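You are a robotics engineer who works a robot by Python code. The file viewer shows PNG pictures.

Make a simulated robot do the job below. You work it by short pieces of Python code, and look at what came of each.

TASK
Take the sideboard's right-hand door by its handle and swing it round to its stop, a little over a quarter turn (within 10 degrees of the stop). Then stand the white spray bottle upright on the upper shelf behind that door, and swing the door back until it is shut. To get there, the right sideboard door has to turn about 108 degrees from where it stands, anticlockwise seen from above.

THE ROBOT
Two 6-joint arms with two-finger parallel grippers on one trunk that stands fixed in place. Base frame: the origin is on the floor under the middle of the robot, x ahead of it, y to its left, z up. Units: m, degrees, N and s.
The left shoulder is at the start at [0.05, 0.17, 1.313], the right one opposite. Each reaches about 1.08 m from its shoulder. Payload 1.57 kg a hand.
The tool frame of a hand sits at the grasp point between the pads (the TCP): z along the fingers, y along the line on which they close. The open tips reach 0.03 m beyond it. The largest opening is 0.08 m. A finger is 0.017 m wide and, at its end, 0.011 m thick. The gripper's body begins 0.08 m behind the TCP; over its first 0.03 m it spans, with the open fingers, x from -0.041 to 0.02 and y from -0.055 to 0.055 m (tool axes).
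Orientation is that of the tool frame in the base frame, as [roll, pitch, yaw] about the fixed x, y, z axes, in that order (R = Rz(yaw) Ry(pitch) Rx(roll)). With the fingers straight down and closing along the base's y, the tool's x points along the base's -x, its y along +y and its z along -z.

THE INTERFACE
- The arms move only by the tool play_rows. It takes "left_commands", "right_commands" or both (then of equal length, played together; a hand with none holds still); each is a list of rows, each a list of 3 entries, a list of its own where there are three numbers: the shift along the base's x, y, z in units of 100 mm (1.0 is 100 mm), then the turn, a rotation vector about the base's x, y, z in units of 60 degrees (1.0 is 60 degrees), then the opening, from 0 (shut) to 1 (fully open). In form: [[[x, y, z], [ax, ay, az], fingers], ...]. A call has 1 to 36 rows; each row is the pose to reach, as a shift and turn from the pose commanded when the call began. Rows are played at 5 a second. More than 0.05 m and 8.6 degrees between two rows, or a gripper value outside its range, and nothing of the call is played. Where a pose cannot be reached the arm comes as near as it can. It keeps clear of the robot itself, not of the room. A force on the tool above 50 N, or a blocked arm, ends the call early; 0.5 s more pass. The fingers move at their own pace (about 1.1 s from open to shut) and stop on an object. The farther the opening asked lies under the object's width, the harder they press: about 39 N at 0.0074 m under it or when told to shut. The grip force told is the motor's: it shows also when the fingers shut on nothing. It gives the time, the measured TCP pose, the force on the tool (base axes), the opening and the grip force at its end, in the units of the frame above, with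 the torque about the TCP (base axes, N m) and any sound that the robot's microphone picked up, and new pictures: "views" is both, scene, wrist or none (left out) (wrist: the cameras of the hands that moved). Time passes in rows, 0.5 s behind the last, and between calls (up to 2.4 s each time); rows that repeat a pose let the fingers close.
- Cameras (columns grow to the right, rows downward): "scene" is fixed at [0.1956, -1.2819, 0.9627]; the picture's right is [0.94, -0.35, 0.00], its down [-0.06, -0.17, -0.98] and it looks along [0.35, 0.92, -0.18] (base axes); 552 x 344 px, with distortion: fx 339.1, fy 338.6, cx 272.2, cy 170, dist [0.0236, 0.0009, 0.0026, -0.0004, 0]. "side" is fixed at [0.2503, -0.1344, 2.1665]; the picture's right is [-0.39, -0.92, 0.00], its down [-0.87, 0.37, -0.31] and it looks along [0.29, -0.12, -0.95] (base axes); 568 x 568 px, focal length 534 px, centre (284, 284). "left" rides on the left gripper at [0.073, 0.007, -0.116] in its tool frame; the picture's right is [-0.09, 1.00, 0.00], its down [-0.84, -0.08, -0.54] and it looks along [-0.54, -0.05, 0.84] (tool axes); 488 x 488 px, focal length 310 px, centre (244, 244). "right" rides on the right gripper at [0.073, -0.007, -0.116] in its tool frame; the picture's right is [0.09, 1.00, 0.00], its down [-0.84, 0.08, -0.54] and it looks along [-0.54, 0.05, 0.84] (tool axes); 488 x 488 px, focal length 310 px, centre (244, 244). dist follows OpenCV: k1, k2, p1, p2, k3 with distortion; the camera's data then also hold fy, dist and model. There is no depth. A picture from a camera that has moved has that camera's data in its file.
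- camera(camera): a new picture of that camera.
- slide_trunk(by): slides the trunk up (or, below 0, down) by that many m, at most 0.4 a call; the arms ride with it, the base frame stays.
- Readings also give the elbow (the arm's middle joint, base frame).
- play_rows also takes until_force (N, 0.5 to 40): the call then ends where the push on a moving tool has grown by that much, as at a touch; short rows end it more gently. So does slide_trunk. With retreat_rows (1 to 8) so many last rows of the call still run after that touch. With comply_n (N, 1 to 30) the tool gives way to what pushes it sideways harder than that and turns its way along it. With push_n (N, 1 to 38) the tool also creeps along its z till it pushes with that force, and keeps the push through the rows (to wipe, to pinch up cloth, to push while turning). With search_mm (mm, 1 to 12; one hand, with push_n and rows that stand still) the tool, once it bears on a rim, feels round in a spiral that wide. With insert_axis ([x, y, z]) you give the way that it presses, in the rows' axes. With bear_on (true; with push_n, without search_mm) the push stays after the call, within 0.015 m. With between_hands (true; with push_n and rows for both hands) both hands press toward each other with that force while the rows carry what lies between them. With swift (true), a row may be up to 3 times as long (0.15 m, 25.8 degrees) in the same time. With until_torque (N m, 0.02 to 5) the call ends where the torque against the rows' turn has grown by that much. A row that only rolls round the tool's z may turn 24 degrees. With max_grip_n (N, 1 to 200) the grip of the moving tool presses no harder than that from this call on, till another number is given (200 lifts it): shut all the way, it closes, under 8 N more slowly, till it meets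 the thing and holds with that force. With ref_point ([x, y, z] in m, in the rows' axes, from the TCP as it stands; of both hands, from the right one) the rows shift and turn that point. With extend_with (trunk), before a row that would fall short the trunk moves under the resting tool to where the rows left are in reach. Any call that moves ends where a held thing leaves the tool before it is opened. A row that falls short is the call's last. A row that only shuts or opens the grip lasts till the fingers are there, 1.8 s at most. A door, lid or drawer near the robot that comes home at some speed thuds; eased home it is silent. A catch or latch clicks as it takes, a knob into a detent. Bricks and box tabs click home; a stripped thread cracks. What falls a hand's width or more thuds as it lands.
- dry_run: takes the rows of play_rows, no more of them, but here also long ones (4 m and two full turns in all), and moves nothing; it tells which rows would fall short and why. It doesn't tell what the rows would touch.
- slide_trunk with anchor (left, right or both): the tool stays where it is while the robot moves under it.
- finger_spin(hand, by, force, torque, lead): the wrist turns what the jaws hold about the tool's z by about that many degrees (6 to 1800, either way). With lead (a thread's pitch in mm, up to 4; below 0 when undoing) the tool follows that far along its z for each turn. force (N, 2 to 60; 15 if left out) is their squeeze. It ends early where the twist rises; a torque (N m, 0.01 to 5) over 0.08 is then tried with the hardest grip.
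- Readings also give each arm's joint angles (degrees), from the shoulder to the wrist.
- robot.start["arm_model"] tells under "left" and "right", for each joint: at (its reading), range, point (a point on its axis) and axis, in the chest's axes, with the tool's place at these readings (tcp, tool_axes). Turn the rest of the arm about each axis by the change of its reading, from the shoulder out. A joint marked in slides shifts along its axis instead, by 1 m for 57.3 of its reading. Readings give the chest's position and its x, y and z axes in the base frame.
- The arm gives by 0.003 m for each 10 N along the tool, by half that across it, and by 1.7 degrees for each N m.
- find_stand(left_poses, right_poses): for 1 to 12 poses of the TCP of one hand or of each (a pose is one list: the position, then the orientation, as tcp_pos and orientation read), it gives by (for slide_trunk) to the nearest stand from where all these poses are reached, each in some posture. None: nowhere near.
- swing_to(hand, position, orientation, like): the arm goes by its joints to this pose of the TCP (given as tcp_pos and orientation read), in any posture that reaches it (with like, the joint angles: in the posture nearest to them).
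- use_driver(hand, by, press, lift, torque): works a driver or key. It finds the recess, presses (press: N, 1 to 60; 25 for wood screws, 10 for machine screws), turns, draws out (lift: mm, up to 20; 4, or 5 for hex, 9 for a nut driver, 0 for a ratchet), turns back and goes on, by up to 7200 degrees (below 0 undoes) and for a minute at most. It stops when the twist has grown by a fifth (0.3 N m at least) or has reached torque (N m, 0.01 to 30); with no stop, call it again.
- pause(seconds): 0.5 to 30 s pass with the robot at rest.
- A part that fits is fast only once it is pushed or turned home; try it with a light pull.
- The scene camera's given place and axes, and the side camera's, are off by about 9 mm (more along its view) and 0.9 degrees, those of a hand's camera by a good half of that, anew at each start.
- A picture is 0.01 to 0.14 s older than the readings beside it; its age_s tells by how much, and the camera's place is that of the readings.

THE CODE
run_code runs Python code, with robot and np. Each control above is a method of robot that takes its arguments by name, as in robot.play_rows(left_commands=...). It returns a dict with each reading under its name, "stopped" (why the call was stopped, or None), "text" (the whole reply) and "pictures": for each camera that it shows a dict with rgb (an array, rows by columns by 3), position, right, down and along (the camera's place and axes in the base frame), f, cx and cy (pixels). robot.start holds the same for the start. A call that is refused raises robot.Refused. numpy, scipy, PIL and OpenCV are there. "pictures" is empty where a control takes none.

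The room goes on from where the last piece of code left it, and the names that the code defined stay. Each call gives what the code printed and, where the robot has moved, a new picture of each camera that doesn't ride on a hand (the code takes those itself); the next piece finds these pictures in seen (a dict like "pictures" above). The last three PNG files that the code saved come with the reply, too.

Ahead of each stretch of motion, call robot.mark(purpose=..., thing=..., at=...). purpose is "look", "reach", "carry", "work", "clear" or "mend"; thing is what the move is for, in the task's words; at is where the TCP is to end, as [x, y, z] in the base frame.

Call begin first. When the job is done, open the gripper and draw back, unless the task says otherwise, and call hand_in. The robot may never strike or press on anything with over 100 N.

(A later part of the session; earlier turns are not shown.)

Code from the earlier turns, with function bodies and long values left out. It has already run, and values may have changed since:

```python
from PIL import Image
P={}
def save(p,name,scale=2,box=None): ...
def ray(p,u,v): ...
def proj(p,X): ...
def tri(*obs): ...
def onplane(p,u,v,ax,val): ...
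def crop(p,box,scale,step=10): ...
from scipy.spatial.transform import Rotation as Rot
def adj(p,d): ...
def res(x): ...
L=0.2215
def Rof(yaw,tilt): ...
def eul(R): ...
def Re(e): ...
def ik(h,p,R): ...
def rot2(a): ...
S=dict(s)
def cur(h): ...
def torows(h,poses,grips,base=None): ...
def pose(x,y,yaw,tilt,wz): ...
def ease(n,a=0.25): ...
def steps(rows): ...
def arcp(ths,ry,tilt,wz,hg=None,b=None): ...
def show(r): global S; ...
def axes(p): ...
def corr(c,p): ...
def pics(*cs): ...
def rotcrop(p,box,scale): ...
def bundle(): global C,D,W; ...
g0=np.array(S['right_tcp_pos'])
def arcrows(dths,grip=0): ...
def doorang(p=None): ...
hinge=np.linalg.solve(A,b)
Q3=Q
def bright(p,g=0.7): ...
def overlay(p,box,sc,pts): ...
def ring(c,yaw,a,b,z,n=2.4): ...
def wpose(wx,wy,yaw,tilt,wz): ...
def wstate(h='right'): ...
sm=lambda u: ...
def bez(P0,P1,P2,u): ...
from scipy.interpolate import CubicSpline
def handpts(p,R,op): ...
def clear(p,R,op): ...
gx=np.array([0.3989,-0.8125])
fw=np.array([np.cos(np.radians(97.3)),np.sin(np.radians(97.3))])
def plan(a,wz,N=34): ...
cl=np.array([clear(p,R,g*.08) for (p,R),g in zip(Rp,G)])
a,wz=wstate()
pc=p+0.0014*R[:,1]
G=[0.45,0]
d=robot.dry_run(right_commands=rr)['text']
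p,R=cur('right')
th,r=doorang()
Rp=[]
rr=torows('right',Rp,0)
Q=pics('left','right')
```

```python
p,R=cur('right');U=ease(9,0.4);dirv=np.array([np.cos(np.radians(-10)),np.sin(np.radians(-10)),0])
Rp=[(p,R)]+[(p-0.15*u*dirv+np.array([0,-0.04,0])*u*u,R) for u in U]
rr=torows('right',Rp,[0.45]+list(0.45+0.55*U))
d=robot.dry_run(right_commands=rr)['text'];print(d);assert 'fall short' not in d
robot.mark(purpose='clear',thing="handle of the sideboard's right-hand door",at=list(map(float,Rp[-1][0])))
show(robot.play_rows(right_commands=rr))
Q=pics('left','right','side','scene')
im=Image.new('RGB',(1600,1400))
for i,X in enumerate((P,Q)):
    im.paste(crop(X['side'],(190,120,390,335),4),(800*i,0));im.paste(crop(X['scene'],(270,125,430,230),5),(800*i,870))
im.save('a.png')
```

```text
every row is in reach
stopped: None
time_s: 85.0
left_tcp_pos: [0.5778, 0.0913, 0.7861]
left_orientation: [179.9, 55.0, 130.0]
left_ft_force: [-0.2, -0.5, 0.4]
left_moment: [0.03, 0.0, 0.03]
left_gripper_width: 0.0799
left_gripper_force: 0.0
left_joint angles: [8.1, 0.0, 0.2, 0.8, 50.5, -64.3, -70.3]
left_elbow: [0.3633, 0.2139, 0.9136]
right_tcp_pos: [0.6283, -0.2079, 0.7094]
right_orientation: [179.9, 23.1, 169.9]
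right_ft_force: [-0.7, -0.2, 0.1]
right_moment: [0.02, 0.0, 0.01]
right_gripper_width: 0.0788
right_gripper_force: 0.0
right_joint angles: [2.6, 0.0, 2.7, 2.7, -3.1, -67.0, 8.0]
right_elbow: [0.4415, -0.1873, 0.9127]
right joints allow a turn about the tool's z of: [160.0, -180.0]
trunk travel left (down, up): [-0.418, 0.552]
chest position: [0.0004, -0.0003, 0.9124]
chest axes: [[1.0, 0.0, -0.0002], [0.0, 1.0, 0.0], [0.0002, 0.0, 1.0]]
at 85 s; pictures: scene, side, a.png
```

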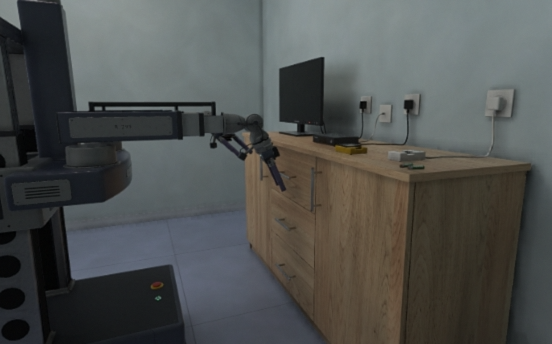

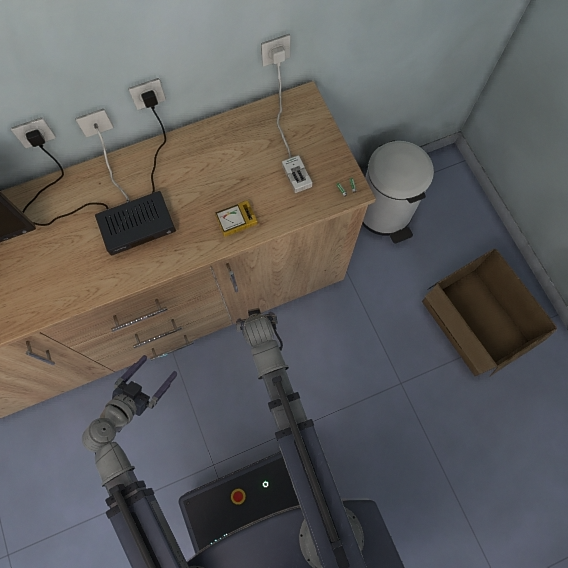

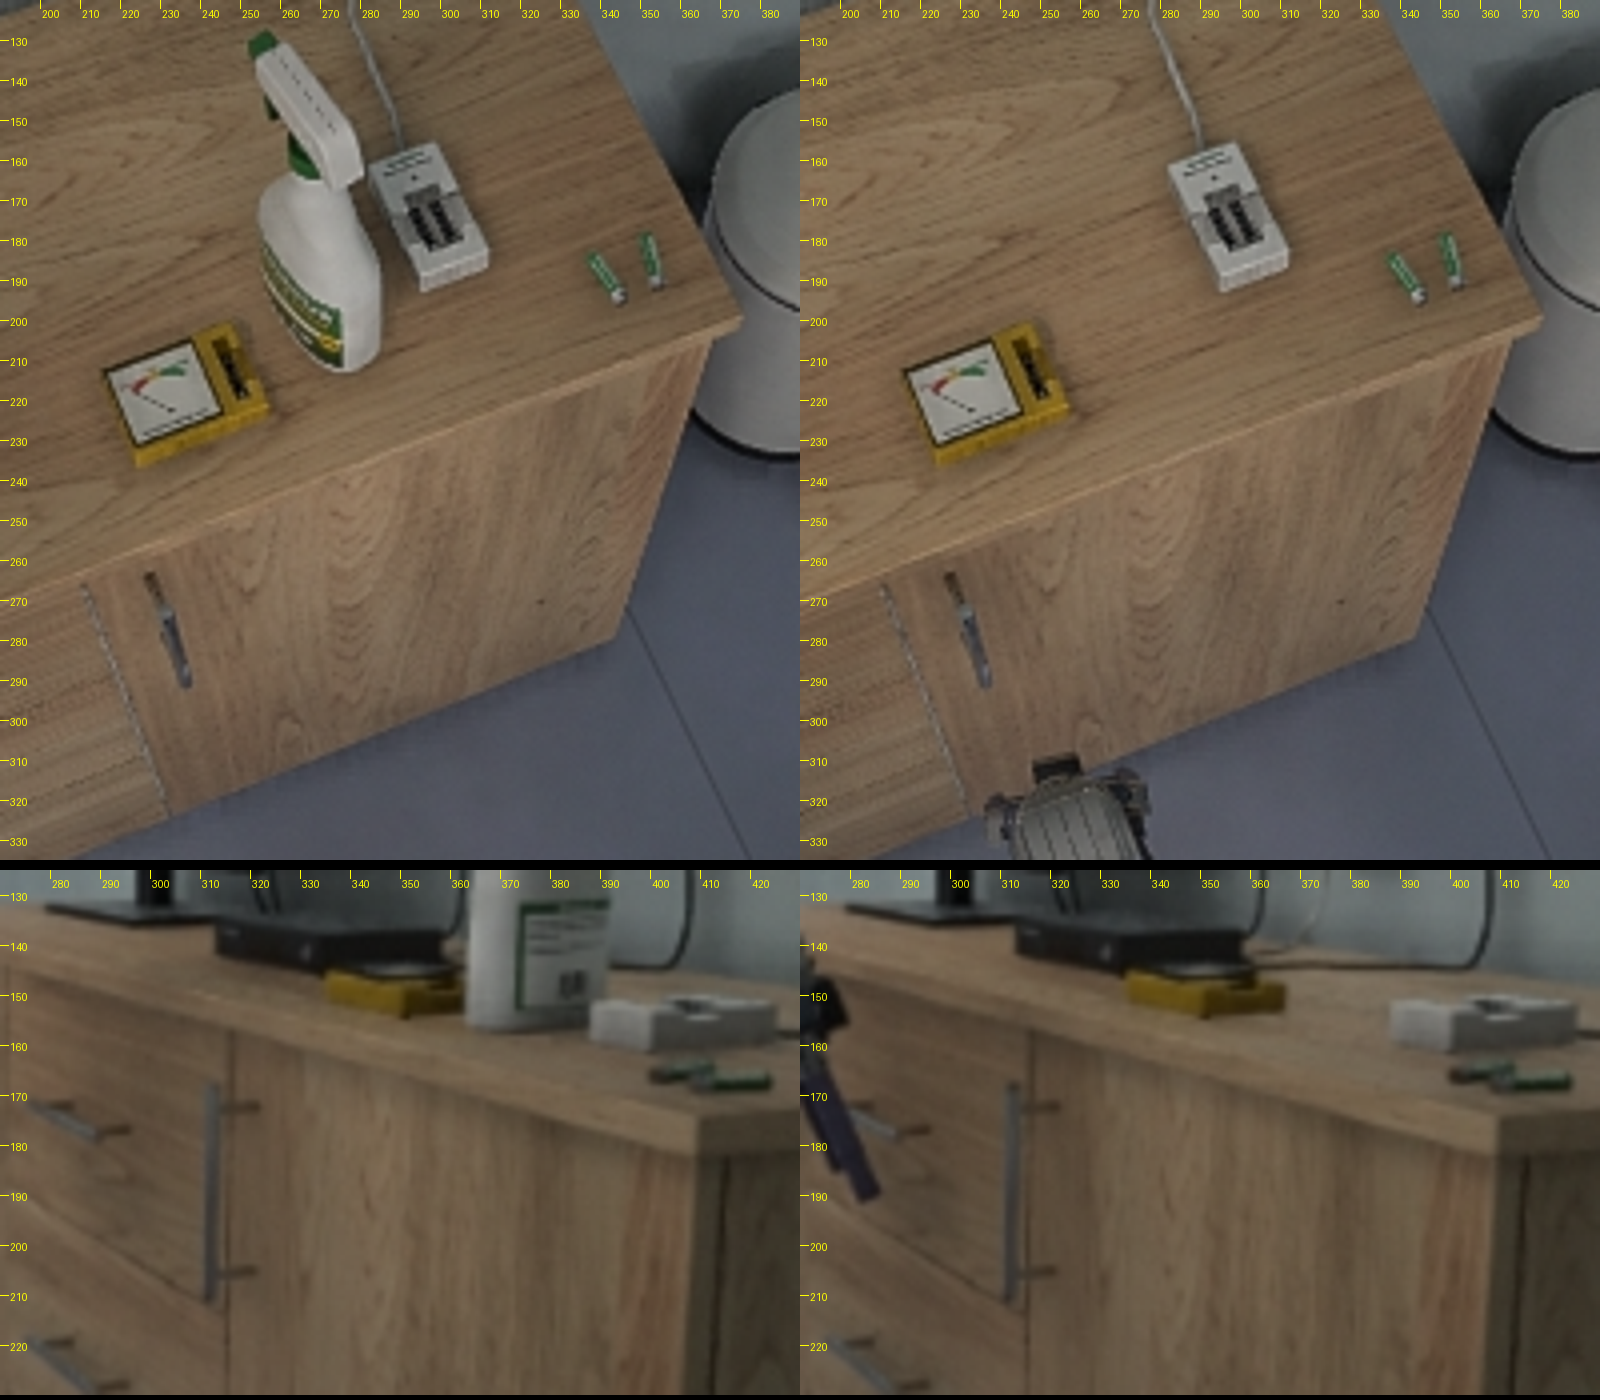

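Request:
hand_in()

```text
Handed in.
```

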